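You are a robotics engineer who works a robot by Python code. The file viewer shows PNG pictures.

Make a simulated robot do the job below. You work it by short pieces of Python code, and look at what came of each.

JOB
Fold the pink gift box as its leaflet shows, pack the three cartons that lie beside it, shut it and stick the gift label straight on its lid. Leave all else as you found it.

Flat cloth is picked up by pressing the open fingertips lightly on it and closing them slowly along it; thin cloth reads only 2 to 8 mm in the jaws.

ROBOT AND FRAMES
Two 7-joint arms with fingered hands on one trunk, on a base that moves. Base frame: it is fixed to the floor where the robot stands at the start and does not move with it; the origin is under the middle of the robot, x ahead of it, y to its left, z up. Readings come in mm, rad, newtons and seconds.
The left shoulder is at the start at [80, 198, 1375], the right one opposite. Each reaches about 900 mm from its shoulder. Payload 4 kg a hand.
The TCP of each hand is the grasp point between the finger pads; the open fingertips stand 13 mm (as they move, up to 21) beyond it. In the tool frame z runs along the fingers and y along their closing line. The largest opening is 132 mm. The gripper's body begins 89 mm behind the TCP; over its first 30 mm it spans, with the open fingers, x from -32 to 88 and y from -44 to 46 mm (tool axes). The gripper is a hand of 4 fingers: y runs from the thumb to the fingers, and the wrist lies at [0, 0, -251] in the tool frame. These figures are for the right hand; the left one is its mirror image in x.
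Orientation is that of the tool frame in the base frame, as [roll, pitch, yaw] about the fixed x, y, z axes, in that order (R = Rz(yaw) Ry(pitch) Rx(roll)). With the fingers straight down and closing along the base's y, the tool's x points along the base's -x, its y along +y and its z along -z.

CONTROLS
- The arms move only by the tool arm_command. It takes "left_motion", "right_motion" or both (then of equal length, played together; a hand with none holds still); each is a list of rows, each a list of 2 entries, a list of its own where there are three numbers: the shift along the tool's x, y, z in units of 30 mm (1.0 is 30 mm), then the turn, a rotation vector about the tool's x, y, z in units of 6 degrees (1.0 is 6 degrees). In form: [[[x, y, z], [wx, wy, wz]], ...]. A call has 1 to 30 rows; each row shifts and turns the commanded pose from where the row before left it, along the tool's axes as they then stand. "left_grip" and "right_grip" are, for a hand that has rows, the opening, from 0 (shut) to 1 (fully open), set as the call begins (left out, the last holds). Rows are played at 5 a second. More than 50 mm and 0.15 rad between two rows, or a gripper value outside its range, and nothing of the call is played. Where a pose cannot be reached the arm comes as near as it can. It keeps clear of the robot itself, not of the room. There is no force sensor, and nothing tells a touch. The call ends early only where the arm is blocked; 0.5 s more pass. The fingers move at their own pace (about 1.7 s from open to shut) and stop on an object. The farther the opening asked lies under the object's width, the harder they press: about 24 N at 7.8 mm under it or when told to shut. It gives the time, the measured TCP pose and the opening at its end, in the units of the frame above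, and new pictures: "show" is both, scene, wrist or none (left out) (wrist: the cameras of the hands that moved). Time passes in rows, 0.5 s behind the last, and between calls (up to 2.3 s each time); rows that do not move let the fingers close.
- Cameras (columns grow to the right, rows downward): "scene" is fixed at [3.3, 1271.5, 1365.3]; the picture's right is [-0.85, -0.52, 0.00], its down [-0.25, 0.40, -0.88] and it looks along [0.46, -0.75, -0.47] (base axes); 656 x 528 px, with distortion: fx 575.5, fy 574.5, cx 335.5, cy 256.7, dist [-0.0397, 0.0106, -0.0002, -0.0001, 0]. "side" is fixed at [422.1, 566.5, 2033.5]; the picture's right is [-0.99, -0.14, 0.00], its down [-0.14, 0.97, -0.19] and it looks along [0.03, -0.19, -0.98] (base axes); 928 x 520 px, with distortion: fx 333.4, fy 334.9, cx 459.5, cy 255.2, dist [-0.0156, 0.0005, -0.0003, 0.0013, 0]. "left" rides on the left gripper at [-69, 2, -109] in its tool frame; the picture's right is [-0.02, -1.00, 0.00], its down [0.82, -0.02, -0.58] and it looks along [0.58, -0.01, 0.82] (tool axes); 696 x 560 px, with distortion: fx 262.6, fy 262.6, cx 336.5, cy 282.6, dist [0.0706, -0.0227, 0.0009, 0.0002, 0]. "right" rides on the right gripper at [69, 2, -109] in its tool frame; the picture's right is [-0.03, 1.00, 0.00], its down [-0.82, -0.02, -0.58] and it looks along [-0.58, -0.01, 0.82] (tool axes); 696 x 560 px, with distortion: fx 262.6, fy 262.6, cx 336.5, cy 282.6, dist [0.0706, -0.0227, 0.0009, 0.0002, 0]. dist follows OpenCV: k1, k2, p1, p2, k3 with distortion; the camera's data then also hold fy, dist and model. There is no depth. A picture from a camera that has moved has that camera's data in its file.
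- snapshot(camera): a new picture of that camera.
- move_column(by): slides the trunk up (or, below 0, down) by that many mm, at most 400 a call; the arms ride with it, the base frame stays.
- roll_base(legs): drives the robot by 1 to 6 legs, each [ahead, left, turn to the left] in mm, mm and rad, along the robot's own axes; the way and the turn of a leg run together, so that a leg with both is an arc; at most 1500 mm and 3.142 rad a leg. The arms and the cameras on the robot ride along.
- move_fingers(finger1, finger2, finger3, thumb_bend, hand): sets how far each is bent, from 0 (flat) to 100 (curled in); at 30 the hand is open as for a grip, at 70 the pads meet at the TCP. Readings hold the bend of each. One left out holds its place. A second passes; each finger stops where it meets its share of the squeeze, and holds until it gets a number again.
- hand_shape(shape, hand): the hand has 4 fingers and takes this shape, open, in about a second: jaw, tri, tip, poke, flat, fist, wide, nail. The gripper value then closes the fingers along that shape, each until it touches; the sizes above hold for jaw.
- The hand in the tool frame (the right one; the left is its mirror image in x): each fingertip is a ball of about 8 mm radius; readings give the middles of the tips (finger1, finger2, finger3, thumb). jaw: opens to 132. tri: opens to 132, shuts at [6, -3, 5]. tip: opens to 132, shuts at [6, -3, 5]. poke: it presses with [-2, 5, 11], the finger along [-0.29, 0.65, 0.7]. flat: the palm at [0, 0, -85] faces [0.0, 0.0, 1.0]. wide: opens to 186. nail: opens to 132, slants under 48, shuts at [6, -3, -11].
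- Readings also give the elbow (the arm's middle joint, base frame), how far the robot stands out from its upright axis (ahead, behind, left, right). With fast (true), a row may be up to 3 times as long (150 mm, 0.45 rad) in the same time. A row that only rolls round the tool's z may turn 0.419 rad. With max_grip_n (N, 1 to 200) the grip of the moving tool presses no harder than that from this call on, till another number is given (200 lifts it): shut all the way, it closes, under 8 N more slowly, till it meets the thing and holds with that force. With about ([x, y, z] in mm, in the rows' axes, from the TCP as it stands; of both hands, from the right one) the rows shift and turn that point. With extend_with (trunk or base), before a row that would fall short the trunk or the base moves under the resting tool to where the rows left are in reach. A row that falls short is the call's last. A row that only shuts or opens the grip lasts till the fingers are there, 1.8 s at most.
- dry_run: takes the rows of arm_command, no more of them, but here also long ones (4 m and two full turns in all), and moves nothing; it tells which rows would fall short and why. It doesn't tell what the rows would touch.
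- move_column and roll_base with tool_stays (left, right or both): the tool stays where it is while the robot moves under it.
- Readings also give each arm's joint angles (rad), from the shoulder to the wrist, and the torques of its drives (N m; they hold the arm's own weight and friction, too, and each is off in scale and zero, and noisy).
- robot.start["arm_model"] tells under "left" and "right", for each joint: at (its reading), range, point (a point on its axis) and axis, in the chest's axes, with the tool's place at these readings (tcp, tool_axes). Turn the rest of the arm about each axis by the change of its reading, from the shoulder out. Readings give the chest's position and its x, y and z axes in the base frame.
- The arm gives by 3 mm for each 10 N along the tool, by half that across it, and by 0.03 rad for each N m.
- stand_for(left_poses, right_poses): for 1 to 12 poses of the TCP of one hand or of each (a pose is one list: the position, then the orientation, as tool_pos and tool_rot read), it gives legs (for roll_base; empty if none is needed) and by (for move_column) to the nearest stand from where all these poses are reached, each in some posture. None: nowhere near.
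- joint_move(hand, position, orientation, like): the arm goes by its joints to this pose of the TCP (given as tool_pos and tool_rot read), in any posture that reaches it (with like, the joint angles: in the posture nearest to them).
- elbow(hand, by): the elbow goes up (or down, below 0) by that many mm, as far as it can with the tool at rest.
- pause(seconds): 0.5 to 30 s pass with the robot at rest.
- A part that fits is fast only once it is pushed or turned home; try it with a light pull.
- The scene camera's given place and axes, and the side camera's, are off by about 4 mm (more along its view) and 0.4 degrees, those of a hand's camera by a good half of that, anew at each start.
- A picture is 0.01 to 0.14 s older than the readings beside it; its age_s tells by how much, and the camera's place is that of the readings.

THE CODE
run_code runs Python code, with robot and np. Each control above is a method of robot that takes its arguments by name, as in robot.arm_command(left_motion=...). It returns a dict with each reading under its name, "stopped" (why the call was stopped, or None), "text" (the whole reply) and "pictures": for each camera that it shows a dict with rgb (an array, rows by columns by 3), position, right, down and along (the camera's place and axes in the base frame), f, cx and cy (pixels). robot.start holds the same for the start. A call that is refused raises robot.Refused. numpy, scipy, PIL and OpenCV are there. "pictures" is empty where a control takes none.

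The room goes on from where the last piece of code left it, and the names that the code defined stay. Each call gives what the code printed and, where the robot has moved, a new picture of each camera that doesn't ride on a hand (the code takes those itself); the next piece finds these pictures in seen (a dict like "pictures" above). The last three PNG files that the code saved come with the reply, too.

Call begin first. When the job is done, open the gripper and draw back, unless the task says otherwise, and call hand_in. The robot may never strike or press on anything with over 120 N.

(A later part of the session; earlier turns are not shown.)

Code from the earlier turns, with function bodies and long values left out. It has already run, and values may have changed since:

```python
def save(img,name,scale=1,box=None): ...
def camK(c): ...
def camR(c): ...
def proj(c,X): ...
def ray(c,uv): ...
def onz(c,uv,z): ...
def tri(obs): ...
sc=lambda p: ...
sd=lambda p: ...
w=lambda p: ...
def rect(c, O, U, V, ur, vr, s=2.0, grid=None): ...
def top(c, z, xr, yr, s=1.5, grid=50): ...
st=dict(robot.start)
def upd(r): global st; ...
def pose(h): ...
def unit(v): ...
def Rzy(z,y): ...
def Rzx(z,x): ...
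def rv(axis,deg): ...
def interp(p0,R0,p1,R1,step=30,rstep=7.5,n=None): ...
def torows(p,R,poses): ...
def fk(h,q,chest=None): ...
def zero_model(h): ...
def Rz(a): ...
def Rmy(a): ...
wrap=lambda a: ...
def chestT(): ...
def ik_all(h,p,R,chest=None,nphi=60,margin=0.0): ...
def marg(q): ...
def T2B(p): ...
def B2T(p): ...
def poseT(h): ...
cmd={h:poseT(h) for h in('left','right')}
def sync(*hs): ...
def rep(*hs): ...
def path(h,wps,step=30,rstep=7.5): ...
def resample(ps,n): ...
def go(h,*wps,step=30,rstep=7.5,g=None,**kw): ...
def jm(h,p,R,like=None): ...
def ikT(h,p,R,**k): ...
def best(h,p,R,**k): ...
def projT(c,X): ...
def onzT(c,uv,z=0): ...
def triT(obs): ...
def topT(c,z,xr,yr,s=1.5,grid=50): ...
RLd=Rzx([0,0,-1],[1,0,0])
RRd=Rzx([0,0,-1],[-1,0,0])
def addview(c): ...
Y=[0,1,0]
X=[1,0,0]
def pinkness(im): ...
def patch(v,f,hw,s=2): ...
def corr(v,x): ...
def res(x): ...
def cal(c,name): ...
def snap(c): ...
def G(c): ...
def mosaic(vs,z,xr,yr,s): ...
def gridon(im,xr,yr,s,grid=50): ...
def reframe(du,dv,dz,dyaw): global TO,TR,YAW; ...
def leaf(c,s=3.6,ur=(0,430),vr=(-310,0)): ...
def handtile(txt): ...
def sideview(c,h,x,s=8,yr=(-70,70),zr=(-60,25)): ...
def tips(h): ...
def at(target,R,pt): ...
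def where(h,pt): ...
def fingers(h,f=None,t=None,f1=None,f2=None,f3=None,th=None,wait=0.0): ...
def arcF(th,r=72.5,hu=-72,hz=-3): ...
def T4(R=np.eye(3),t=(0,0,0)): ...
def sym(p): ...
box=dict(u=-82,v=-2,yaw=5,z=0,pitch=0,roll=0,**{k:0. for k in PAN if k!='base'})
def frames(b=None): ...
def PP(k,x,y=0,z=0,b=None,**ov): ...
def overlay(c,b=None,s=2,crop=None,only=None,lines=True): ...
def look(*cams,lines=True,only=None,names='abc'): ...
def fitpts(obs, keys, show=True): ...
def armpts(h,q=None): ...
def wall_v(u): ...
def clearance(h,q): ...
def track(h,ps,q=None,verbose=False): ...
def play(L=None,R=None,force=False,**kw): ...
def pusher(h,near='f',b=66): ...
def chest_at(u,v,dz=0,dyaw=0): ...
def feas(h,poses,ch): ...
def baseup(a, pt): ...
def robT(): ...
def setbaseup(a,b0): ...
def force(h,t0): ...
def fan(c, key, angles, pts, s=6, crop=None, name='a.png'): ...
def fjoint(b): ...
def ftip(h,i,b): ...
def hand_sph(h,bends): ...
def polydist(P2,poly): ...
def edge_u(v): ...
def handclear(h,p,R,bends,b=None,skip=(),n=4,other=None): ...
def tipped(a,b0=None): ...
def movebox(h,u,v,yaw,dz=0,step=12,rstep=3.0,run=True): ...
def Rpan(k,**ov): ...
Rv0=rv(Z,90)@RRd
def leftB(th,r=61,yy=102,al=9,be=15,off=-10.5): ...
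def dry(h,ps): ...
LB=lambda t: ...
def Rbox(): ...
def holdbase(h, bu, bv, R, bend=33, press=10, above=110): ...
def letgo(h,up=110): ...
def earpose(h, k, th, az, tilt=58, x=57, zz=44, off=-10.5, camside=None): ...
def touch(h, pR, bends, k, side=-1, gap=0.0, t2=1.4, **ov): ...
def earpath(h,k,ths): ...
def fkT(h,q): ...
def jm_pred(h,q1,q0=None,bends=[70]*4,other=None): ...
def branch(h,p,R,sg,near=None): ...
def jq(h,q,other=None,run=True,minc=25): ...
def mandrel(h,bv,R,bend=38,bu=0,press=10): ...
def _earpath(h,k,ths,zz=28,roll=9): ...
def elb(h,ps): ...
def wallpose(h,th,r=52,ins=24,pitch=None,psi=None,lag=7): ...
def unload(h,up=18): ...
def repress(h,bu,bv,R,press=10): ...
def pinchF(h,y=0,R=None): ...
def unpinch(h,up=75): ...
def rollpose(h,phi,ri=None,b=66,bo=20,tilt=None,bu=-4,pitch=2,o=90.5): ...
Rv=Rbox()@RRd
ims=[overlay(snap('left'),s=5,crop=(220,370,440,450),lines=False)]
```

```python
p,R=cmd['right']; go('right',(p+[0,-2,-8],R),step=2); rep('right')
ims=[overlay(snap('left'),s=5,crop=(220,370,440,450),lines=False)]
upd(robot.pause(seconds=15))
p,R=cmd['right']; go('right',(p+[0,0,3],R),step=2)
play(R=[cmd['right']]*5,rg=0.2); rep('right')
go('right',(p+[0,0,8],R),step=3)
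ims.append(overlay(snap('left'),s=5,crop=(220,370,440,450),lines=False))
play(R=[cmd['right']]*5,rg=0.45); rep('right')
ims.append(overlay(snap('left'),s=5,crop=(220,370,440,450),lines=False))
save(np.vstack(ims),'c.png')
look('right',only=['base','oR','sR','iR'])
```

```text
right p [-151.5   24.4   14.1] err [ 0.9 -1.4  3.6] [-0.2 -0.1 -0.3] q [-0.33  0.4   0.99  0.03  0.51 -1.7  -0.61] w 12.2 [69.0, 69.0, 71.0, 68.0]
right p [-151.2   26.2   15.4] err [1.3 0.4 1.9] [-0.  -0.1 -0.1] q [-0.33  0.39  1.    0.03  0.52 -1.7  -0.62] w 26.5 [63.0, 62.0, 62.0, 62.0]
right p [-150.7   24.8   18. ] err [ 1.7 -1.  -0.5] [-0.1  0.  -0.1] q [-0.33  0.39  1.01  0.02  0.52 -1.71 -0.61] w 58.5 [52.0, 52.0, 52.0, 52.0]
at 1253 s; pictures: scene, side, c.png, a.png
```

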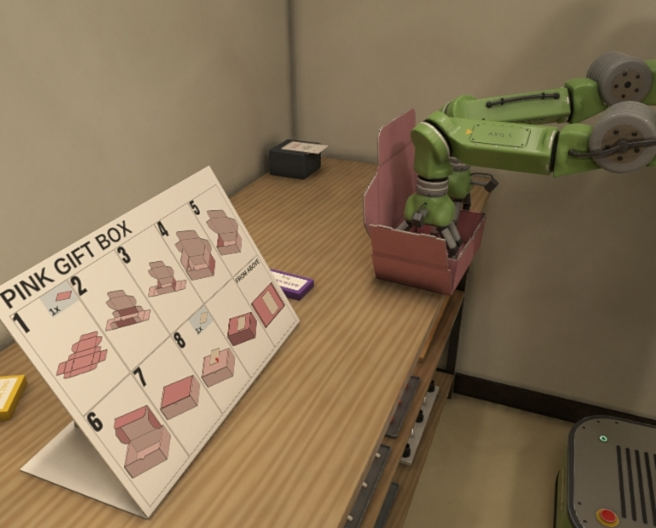

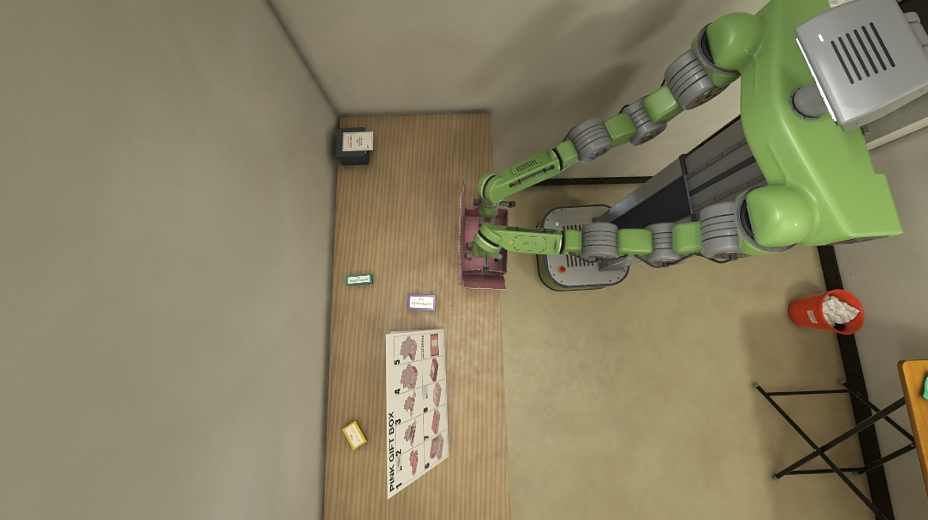

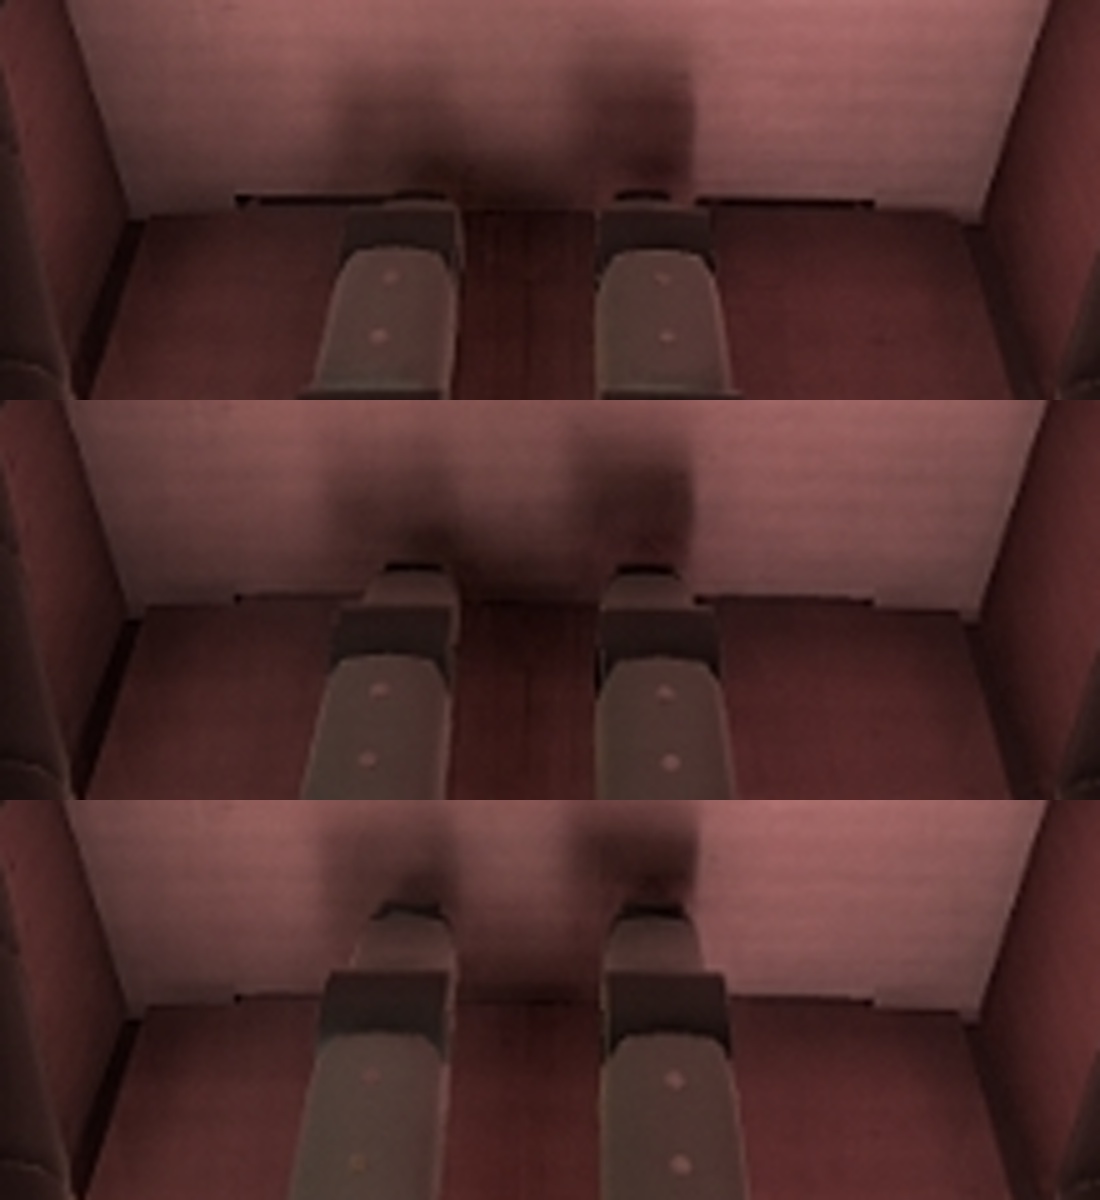

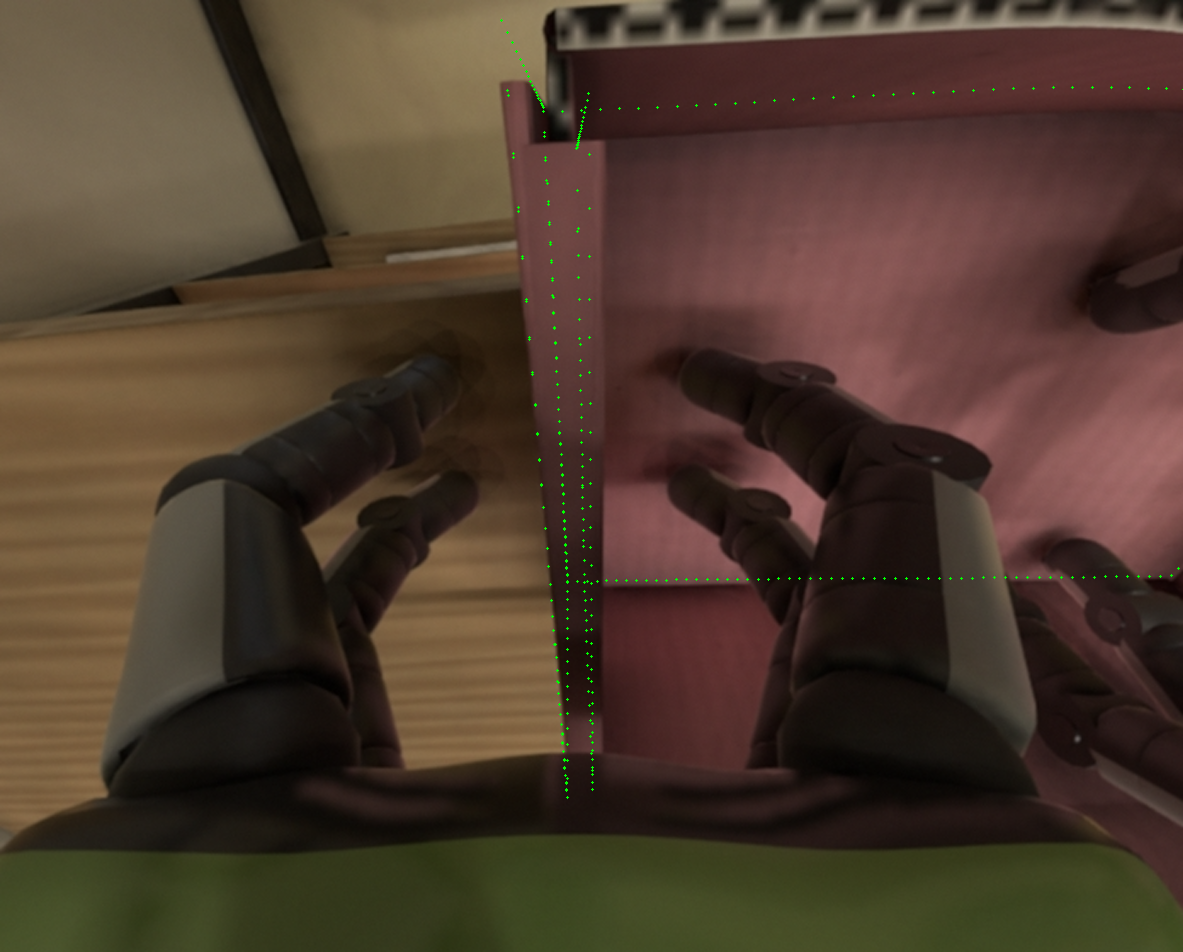

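```python
box.update(oR=90,sR=90,iR=90,eFR=90,eBR=90,v=138)
p,R=cmd['right']; go('right',(p+[0,0,100],R),step=15)
letgo('left',112)
look('left',names='c')
Rl=cmd['left'][1]
ps=path('left',[(np.array([-262,185,125.]),Rl),(np.array([-262,195,125.]),Rbox()@rv(Y,-5)@RLd)],20,7.5)
print([handclear('left',*x,[50]*4,n=1,other=(*poseT('right'),[52]*4))[0] for x in ps]); print(np.array(elb('left',ps)),track('left',ps))
play(L=ps,lg=0)
RmR=Rbox()@Rv0
ps=path('right',[(PP('base',-12,-70,125),RmR),(PP('base',0,-45,115),RmR)],20,7.5)
print([handclear('right',*x,[52]*4,n=1,other=(*poseT('left'),[70]*4))[0] for x in ps])
play(R=ps); rep()
```

```text
[(30, 'other:wrist', 'wrist'), (30, 'F', 'tip0'), (34, 'F', 'tip1'), (43, 'other:wrist', 'wrist'), (43, 'F', 'tip3'), (37, 'F', 'tip2'), (37, 'F', 'tip3'), (37, 'F', 'tip2'), (37, 'F', 'tip2'), (37, 'F', 'tip2'), (37, 'F', 'tip2'), (38, 'F', 'tip2'), (38, 'F', 'tip2'), (38, 'F', 'tip2'), (39, 'F', 'tip2'), (40, 'F', 'tip2'), (41, 'F', 'tip2'), (42, 'F', 'tip2'), (44, 'F', 'tip2'), (46, 'F', 'tip2')]
[ 0.17  0.06 -0.04 -0.15 -0.25 -0.36 -0.41 -0.42 -0.43 -0.44 -0.46 -0.47 -0.48 -0.49 -0.5  -0.51 -0.52 -0.53 -0.54 -0.55] ({'side': 539, 'back': 530, 'table': 254, 'leaf': 390}, array([-0.14, -0.55,  1.59,  0.88,  0.85, -2.32, -0.69]))
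[(38, 'oR', 'tip2'), (35, 'oR', 'tip2'), (32, 'sR', 'tip2'), (31, 'sR', 'tip2'), (31, 'sR', 'tip2'), (29, 'dR', 'f2l1'), (26, 'dR', 'f2l1'), (25, 'lid', 'f2l1'), (25, 'lid', 'f2l1'), (25, 'lid', 'f2l1'), (27, 'lid', 'f2l1'), (30, 'lid', 'f3l1'), (24, 'lid', 'f2l1'), (17, 'lid', 'f2l1')]
left p [-264.   195.1  124.7] err [-2.   0.1 -0.3] [ 0.3 -0.   0.2] q [-0.15 -0.54  1.56  0.93  0.88 -2.37 -0.65] w 0.0 [71.0, 71.0, 71.0, 70.0]
right p [-142.9   93.8  113.2] err [ 0.8  0.6 -1.8] [ 0.   0.  -0.2] q [-0.43  0.53  0.9   0.26  0.71 -2.08 -1.89] w 58.7 [52.0, 52.0, 52.0, 52.0]
at 1265 s; pictures: scene, side, c.png
```

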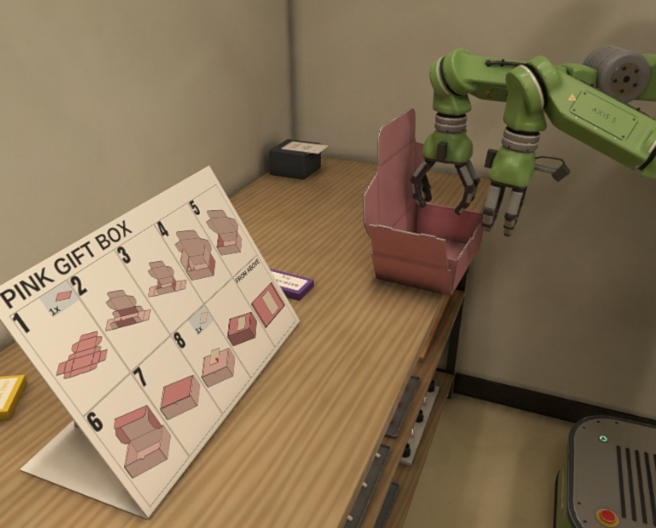

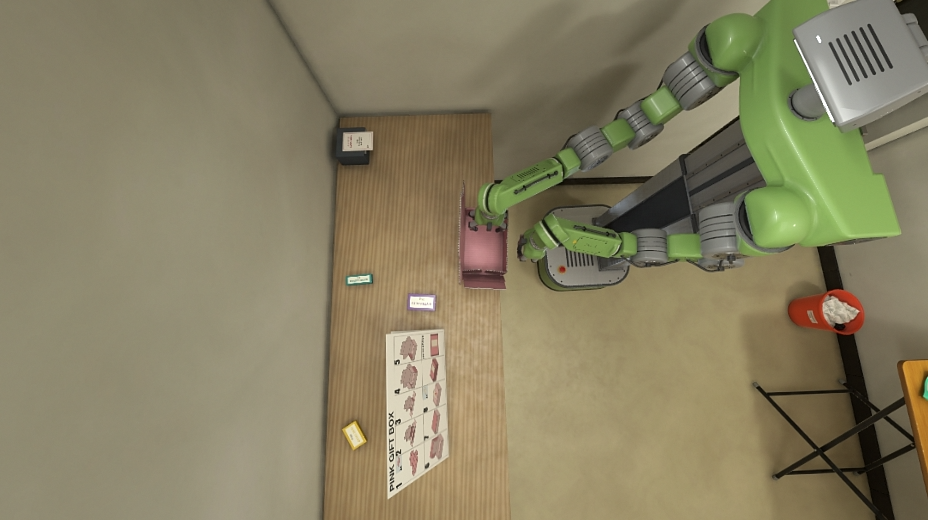

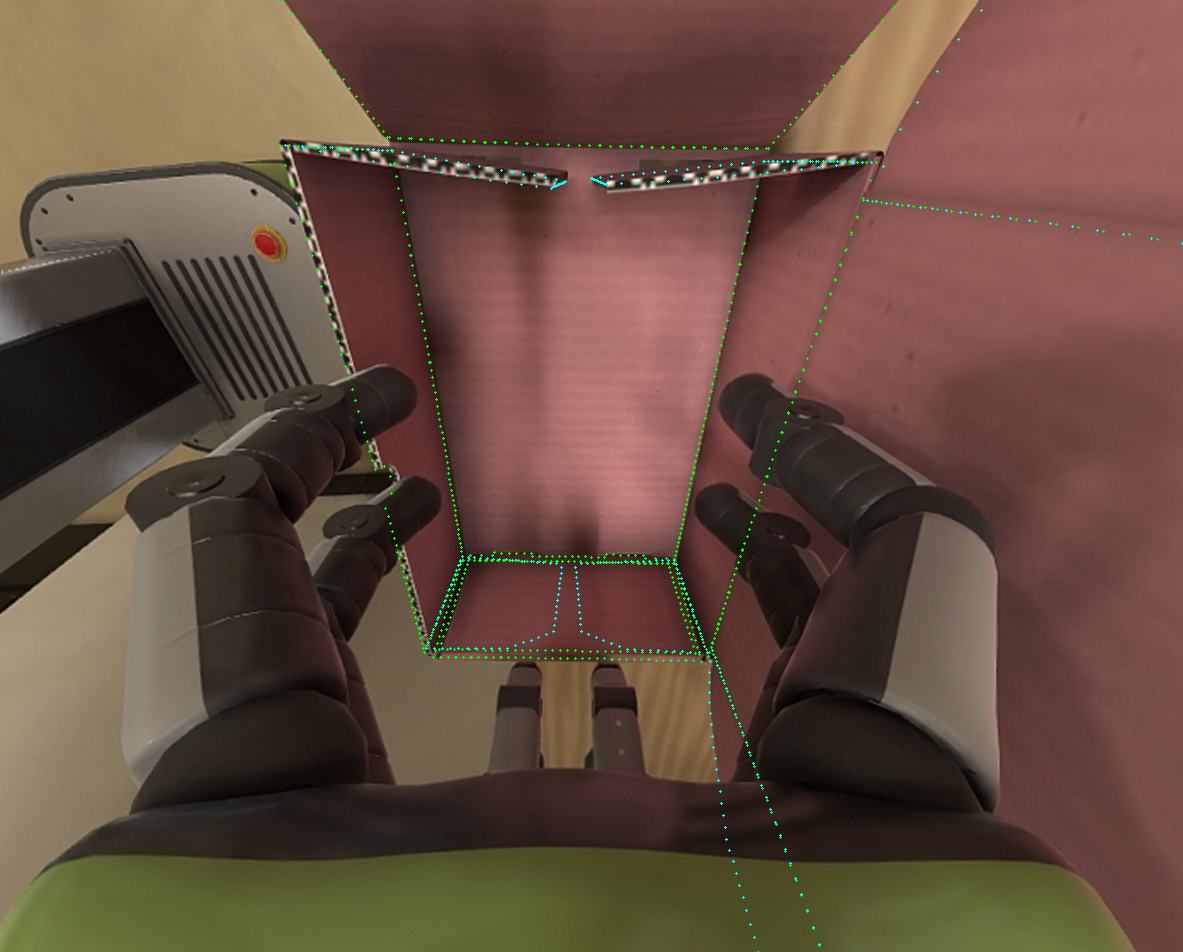

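```python
r=upd(robot.roll_base(legs=[[15,185,0]],tool_stays='right')); print(r['stopped']); sync(); print(robT())
mandrel('right',-45,RmR,bend=45,bu=-2)
(p0,R0),bd,_=rollpose('left',0,o=56); print(bd)
p,R=cmd['left']
ps=path('left',[(np.array([-200,405,115.]),R),(p0+[0,30,5],Rbox()@rv(X,-25)@RLd),(p0+[0,15,0],R0),(p0,R0)],20,7)
print(len(ps),[handclear('left',*x,[70]*4,n=1,other=(*poseT('right'),[46]*4))[0] for x in ps]); print(np.array(elb('left',ps)),track('left',ps))
play(L=ps); rep()
fingers('left',None,20,wait=0.8); fingers('left',66,None,wait=0.5); print(st['left_bend'],st['left_fingertips']); sync('left')
look('scene','side','right')
```

```text
None
(array([-722.1,  235.2]), np.float64(0.2), -75.79999999999995)
right p [-144.    92.8   14.9] err [ 1.7 -0.6 11.4] [ 0.2 -0.2 -0.2] q [-0.1   0.16  0.96  0.45  0.62 -1.91 -2.31] w 84.5 [44.0, 44.0, 46.0, 45.0]
[66, 66, 20, 20]
12 [(36, 'iL', 'f1l1'), (32, 'iL', 'f1l1'), (35, 'iL', 'f1l1'), (36, 'iL', 'f1l1'), (40, 'iL', 'f1l1'), (44, 'iL', 'f0l1'), (47, 'iL', 'f0l1'), (51, 'iL', 'f0l1'), (51, 'iL', 'f0l1'), (51, 'iL', 'f0l1'), (50, 'iL', 'f0l1'), (35, 'iL', 'f0l1')]
[-0.43 -0.33 -0.24 -0.11 -0.03  0.08  0.22  0.38  0.41  0.46  0.47  0.45] ({'side': 746, 'back': 494, 'table': 183, 'leaf': 222}, array([ 0.19,  0.47,  0.55,  0.6 ,  1.55, -2.22, -0.97]))
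left p [-118.5  363.5   96.7] err [ 0.8 -1.5  0.1] [-0.2  0.2 -0.2] q [ 0.19  0.42  0.83  0.26  1.47 -2.11 -1.1 ] w 0.0 [71.0, 71.0, 71.0, 70.0]
right p [-142.5   93.1   14.3] err [ 3.2 -0.3 10.8] [ 0.2 -0.8 -0.1] q [-0.1   0.15  1.    0.43  0.61 -1.9  -2.32] w 85.4 [44.0, 44.0, 45.0, 45.0]
[66.0, 67.0, 20.0, 28.0] [[-18.5, 14.4, 4.7], [18.1, 13.8, 4.6], [17.6, -83.3, -1.1], [-17.7, -88.2, -1.0]]
at 1284 s; pictures: scene, side, a.png, b.png, c.png
```

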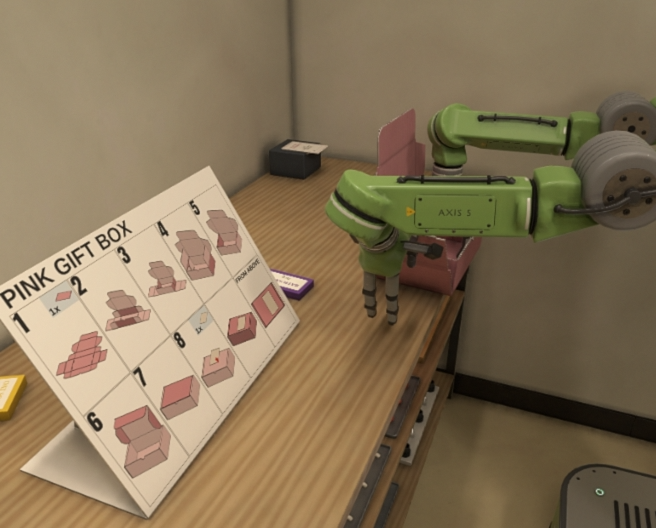

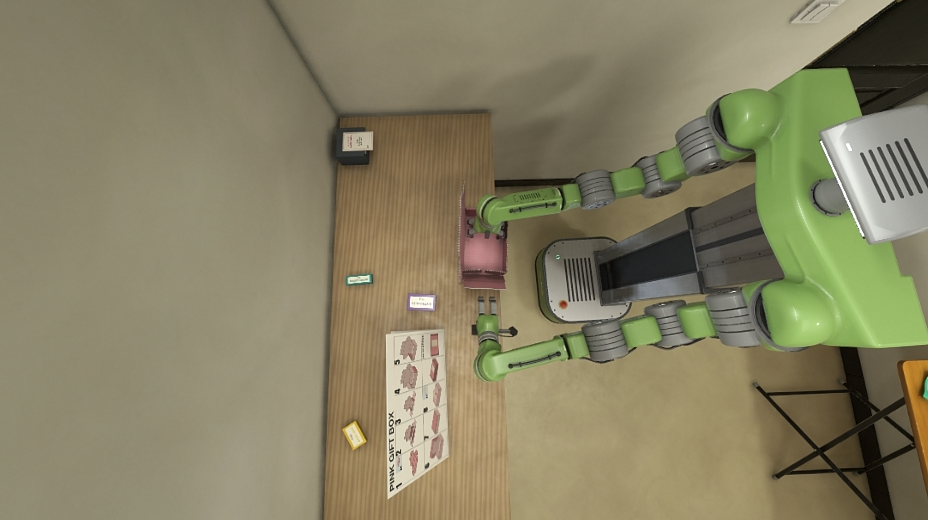

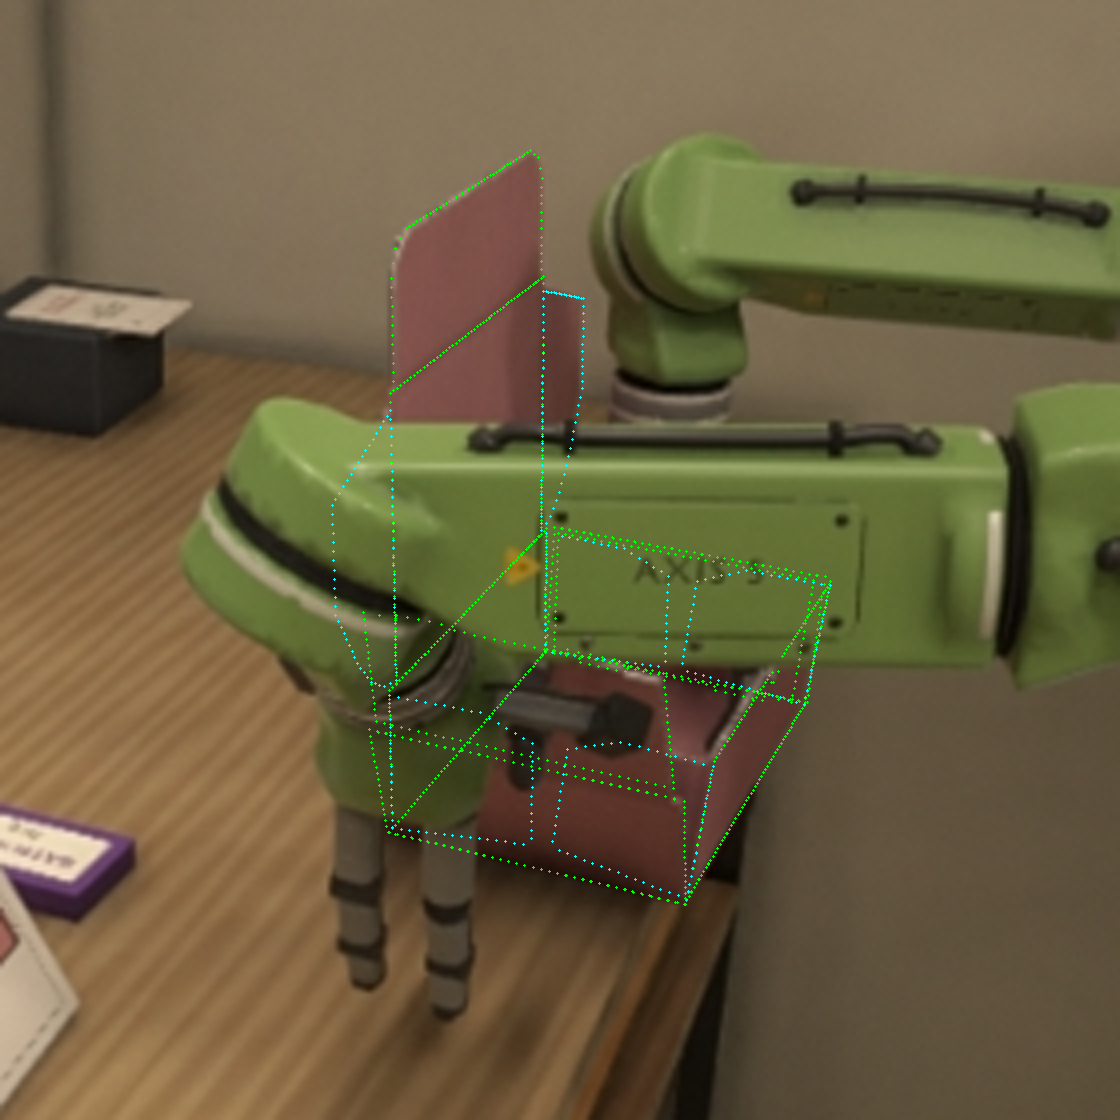

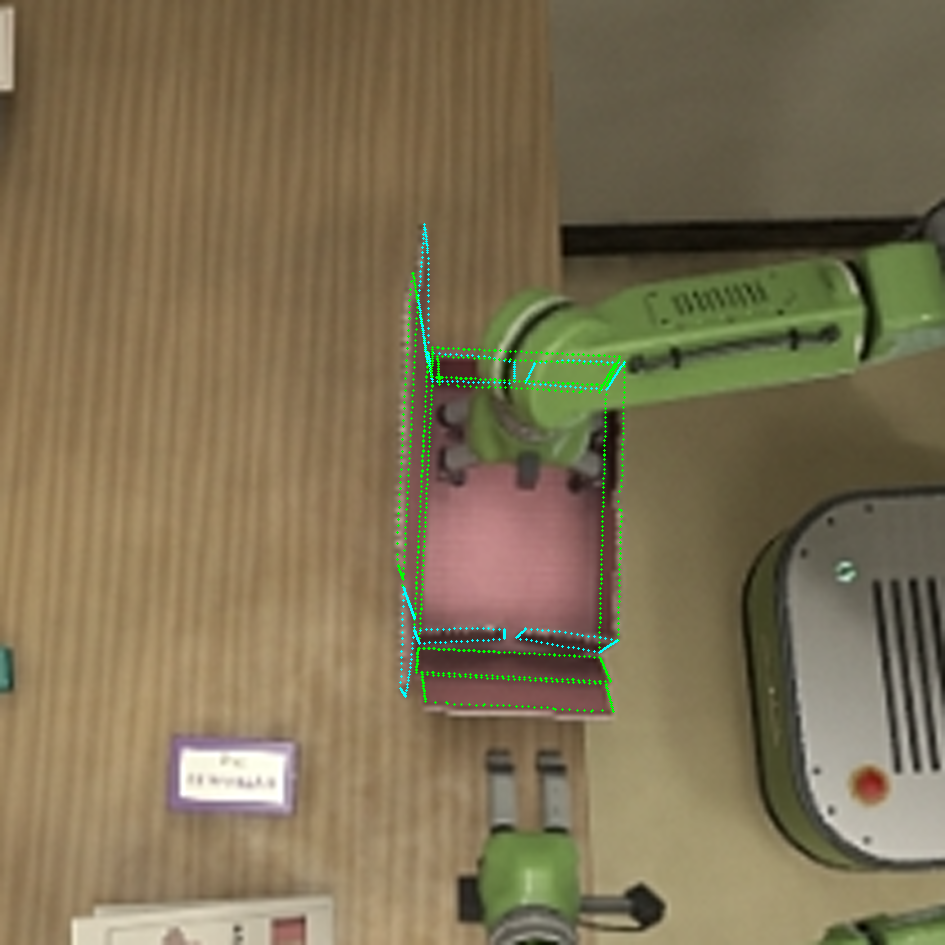

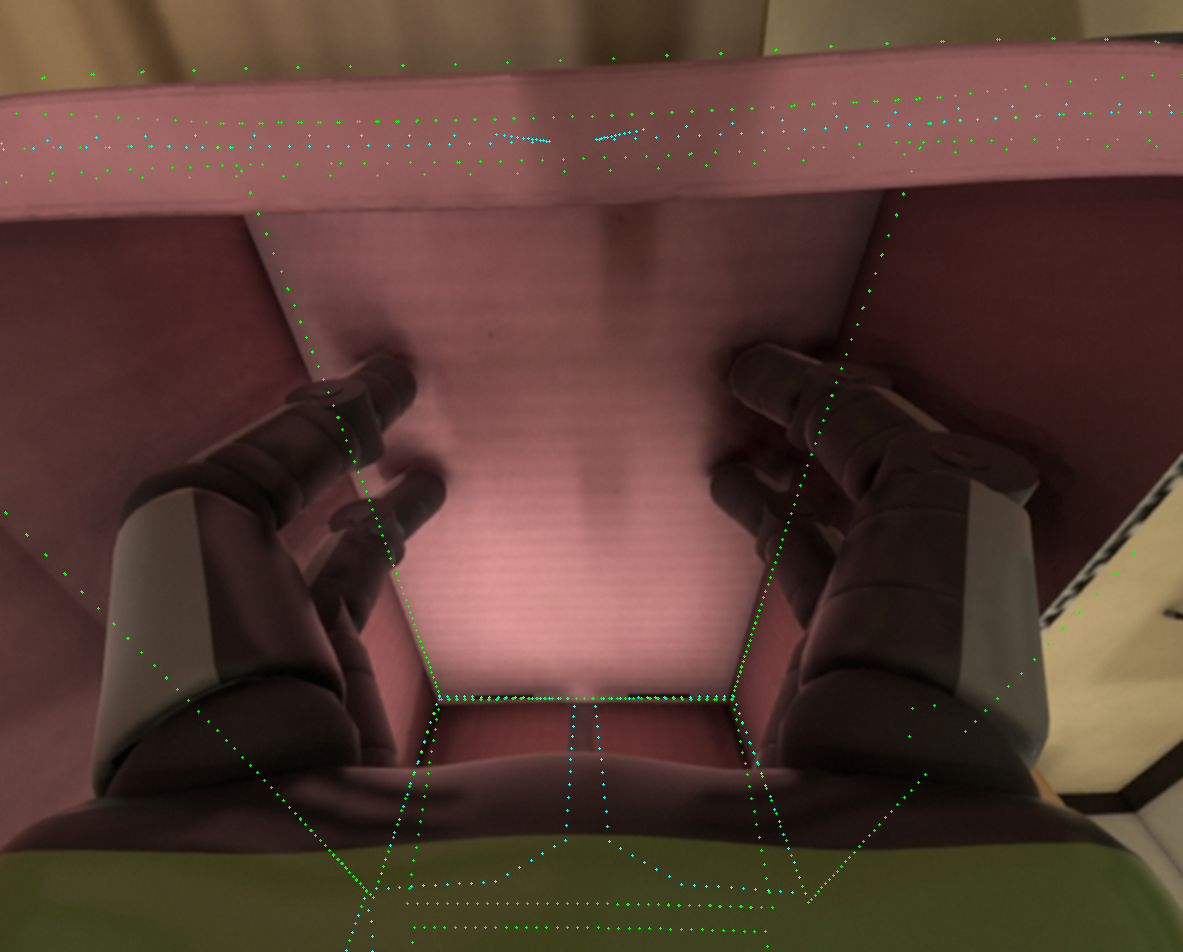

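```python
box['v']=139
S=[(58,0),(63,0),(68,0),(72,4),(76,8),(80,12),(84,16),(87.5,20),(90.5,24)]+[(90.5,f) for f in range(32,121,8)]
for o,f in S[::4]:
    pR,bd,ov=rollpose('left',f,o=o); print(f,handclear('left',*pR,bd,b=dict(box,**ov),other=(*poseT('right'),[45]*4),n=3))
play(L=[rollpose('left',f,o=o)[0] for o,f in S]); rep(); box.update(oL=90.5,sL=60,iL=60)
look('left',only=['base','oL','sL','iL'],names='b')
play(L=[rollpose('left',f)[0] for f in range(125,161,5)]); rep(); box.update(sL=80,iL=80)
look('left',only=['base','oL','sL','iL'])
save(overlay(snap('right'),s=5,crop=(230,360,450,450),lines=False),'c.png')
```

```text
0 [(-1, 'iL', 'f0l2'), (36, 'table', 'tip3'), (52, 'sL', 'tip0')]
8 [(0, 'iL', 'f0l2'), (50, 'sL', 'tip0'), (57, 'oL', 'tip0')]
24 [(-1, 'iL', 'tip0'), (49, 'sL', 'tip0'), (57, 'oL', 'tip0')]
56 [(-1, 'iL', 'tip0'), (40, 'oL', 'tip3'), (40, 'sL', 'tip3')]
88 [(-1, 'iL', 'tip0'), (23, 'oL', 'f3l2'), (23, 'sL', 'f3l2')]
120 [(-1, 'iL', 'tip0'), (19, 'oL', 'f3l1'), (19, 'sL', 'f3l1')]
left p [-136.1  210.6   59.7] err [-0.5 -0.1 -0.2] [ 0.  -0.2 -0.1] q [-0.34  0.32  0.92  0.41  0.79 -1.91 -0.72] w 91.6 [65.0, 66.0, 20.0, 23.0]
right p [-142.6   93.1   14.1] err [ 3.1 -0.4 10.6] [ 0.2 -0.5 -0.3] q [-0.1   0.15  1.    0.43  0.62 -1.92 -2.31] w 85.1 [44.0, 44.0, 45.0, 45.0]
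left p [-134.7  235.3   30.6] err [-1.6 -0.7 -0.1] [-0.1 -0.3 -0. ] q [-0.33  0.33  0.85  0.43  0.7  -1.85 -0.76] w 87.6 [66.0, 67.0, 20.0, 31.0]
right p [-142.8   93.1   14.6] err [ 2.9 -0.4 11.1] [ 0.4 -0.9 -0.3] q [-0.1   0.14  1.01  0.43  0.62 -1.91 -2.31] w 84.7 [44.0, 44.0, 45.0, 45.0]
at 1291 s; pictures: scene, side, b.png, a.png, c.png
```

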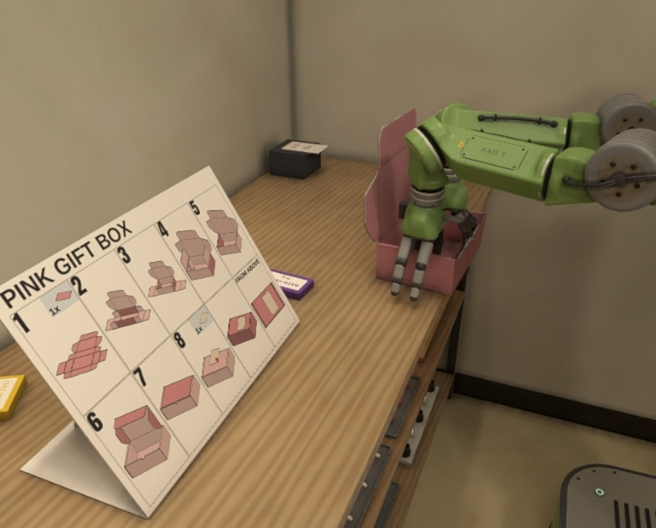

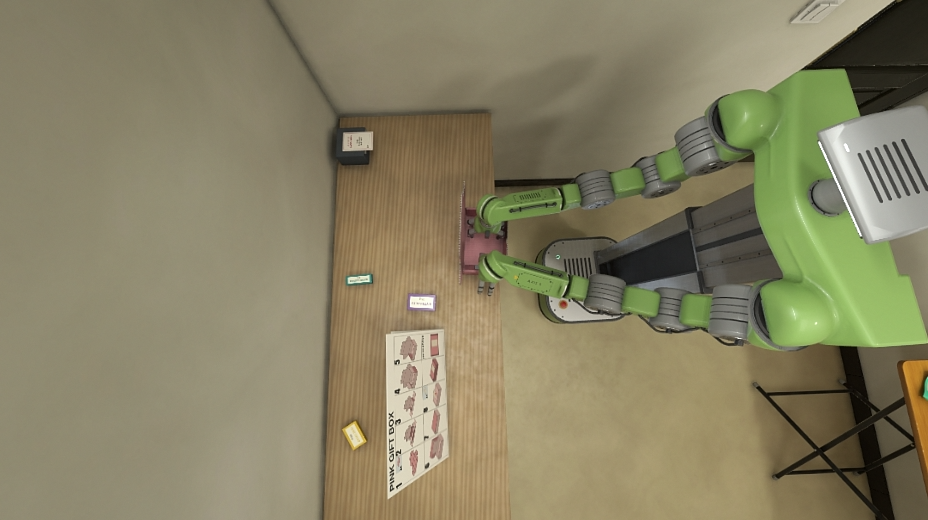

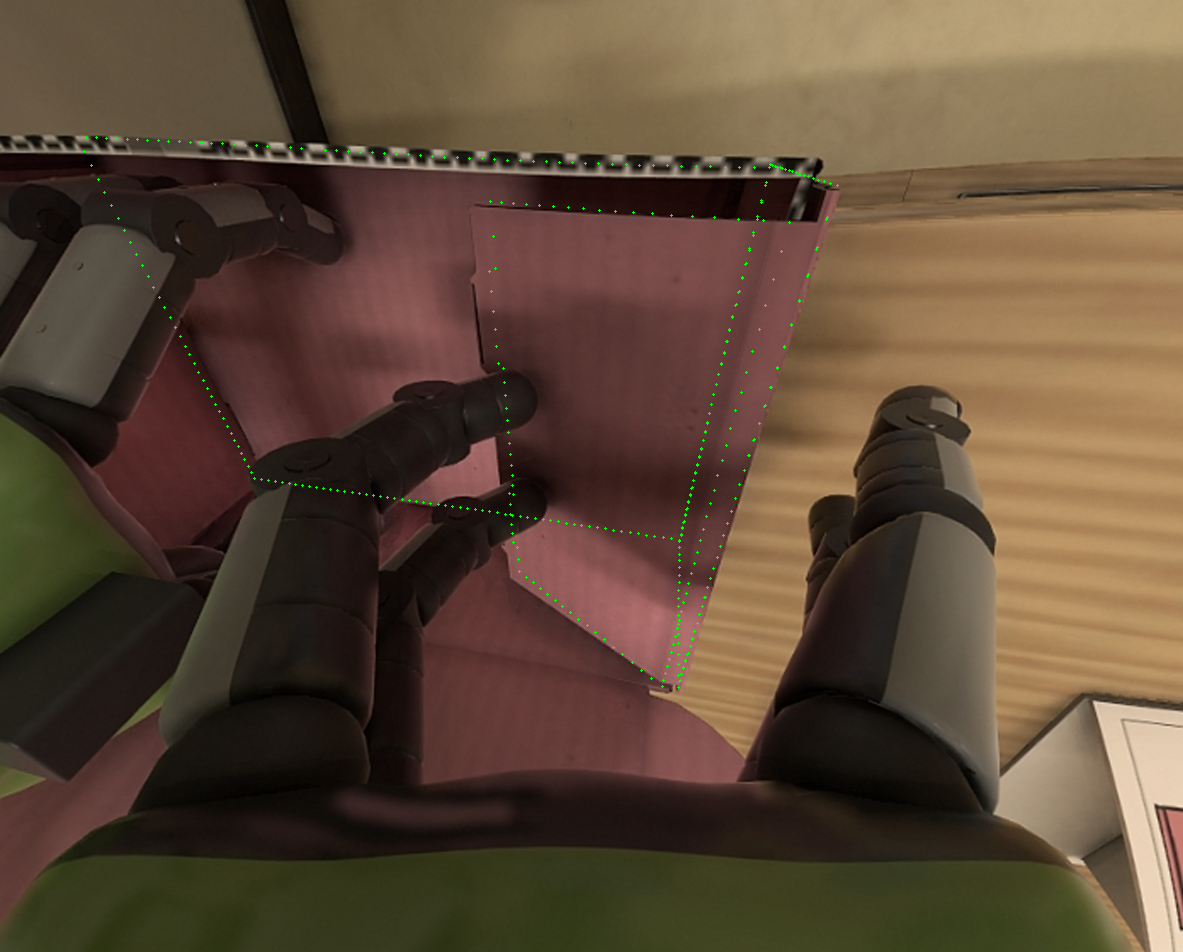

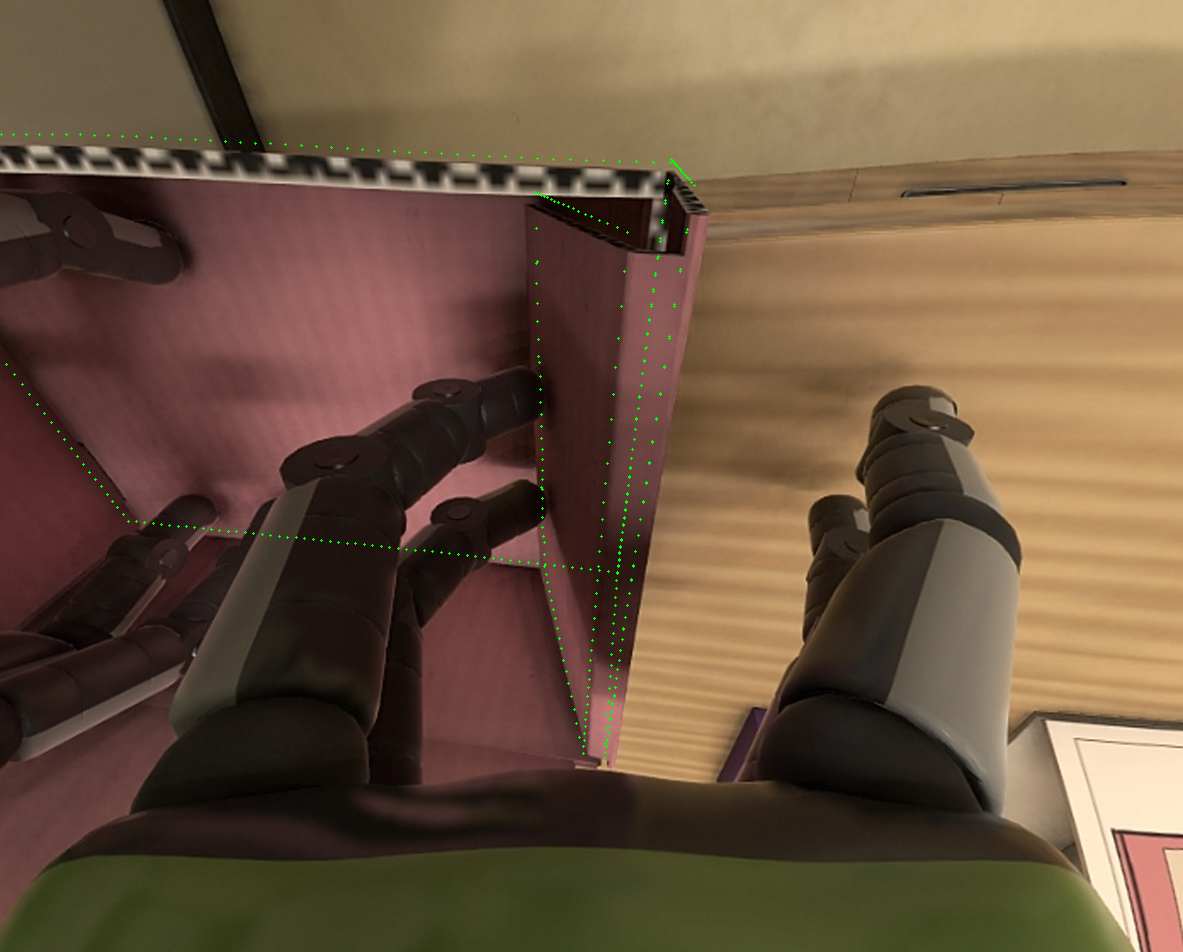

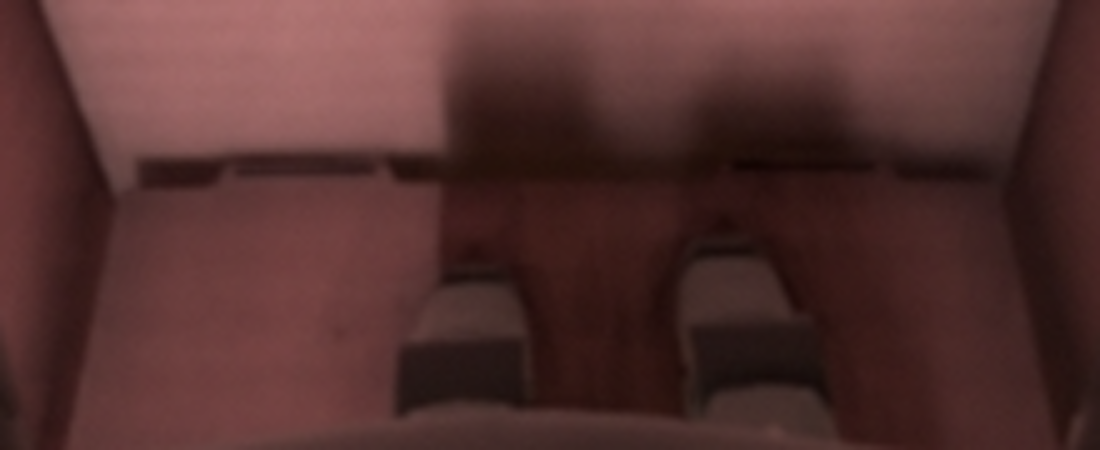

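```python
Rv=Rbox()@RLd
for (v,z,t,b) in [(101,27,5,62.5),(106,23,2.5,59),(111,18.5,0,56.5)]:
    fingers('left',b,None)
    go('left',(PP('base',0,v,z),Rbox()@rv(X,-t)@RLd),step=2.5,rstep=1); rep('left')
fingers('left',None,62,wait=0.6); rep('left')
ims=[overlay(snap('right'),s=5,crop=(230,360,450,450),lines=False)]
play(L=[cmd['left']]*5,lg=0); rep(); print(st['left_fingertips'])
ims.append(overlay(snap('right'),s=5,crop=(230,360,450,450),lines=False))
save(np.vstack(ims),'c.png'); box.update(oL=90,sL=90,iL=90,eFL=90,eBL=90)
look('left',only=['base','oL','sL','iL'])
```

```text
left p [-129.   237.8   26.3] err [-0.5 -1.6 -0.7] [ 0.4 -0.4 -0.1] q [-0.33  0.42  0.77  0.37  0.67 -1.86 -0.76] w 92.9 [63.0, 62.0, 20.0, 26.0]
left p [-128.9  244.2   22.3] err [-1.  -0.2 -0.7] [ 0.2 -0.4  0. ] q [-0.34  0.43  0.75  0.36  0.63 -1.86 -0.75] w 102.6 [57.0, 59.0, 20.0, 23.0]
left p [-127.8  249.8   17.3] err [-0.4  0.5 -1.2] [ 0.2 -0.4  0. ] q [-0.35  0.44  0.73  0.36  0.58 -1.85 -0.74] w 103.3 [56.0, 57.0, 20.0, 29.0]
left p [-127.7  250.2   17.5] err [-0.3  0.8 -1. ] [ 0.2 -0.4  0. ] q [-0.35  0.44  0.73  0.36  0.58 -1.85 -0.74] w 36.5 [56.0, 56.0, 58.0, 62.0]
left p [-128.9  254.1   14.1] err [-1.5  4.7 -4.4] [ 0.4 -0.4  0.1] q [-0.35  0.44  0.73  0.36  0.58 -1.85 -0.74] w 14.2 [67.0, 67.0, 72.0, 69.0]
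right p [-142.9   92.6   14.7] err [ 2.8 -0.9 11.2] [ 0.2 -0.6 -0. ] q [-0.1   0.14  1.01  0.43  0.62 -1.92 -2.31] w 84.6 [44.0, 44.0, 45.0, 45.0]
[[-18.5, 15.0, 0.9], [17.8, 15.2, 0.6], [18.5, -3.4, 2.5], [-17.7, -4.5, 2.1]]
at 1303 s; pictures: scene, side, c.png, a.png
```

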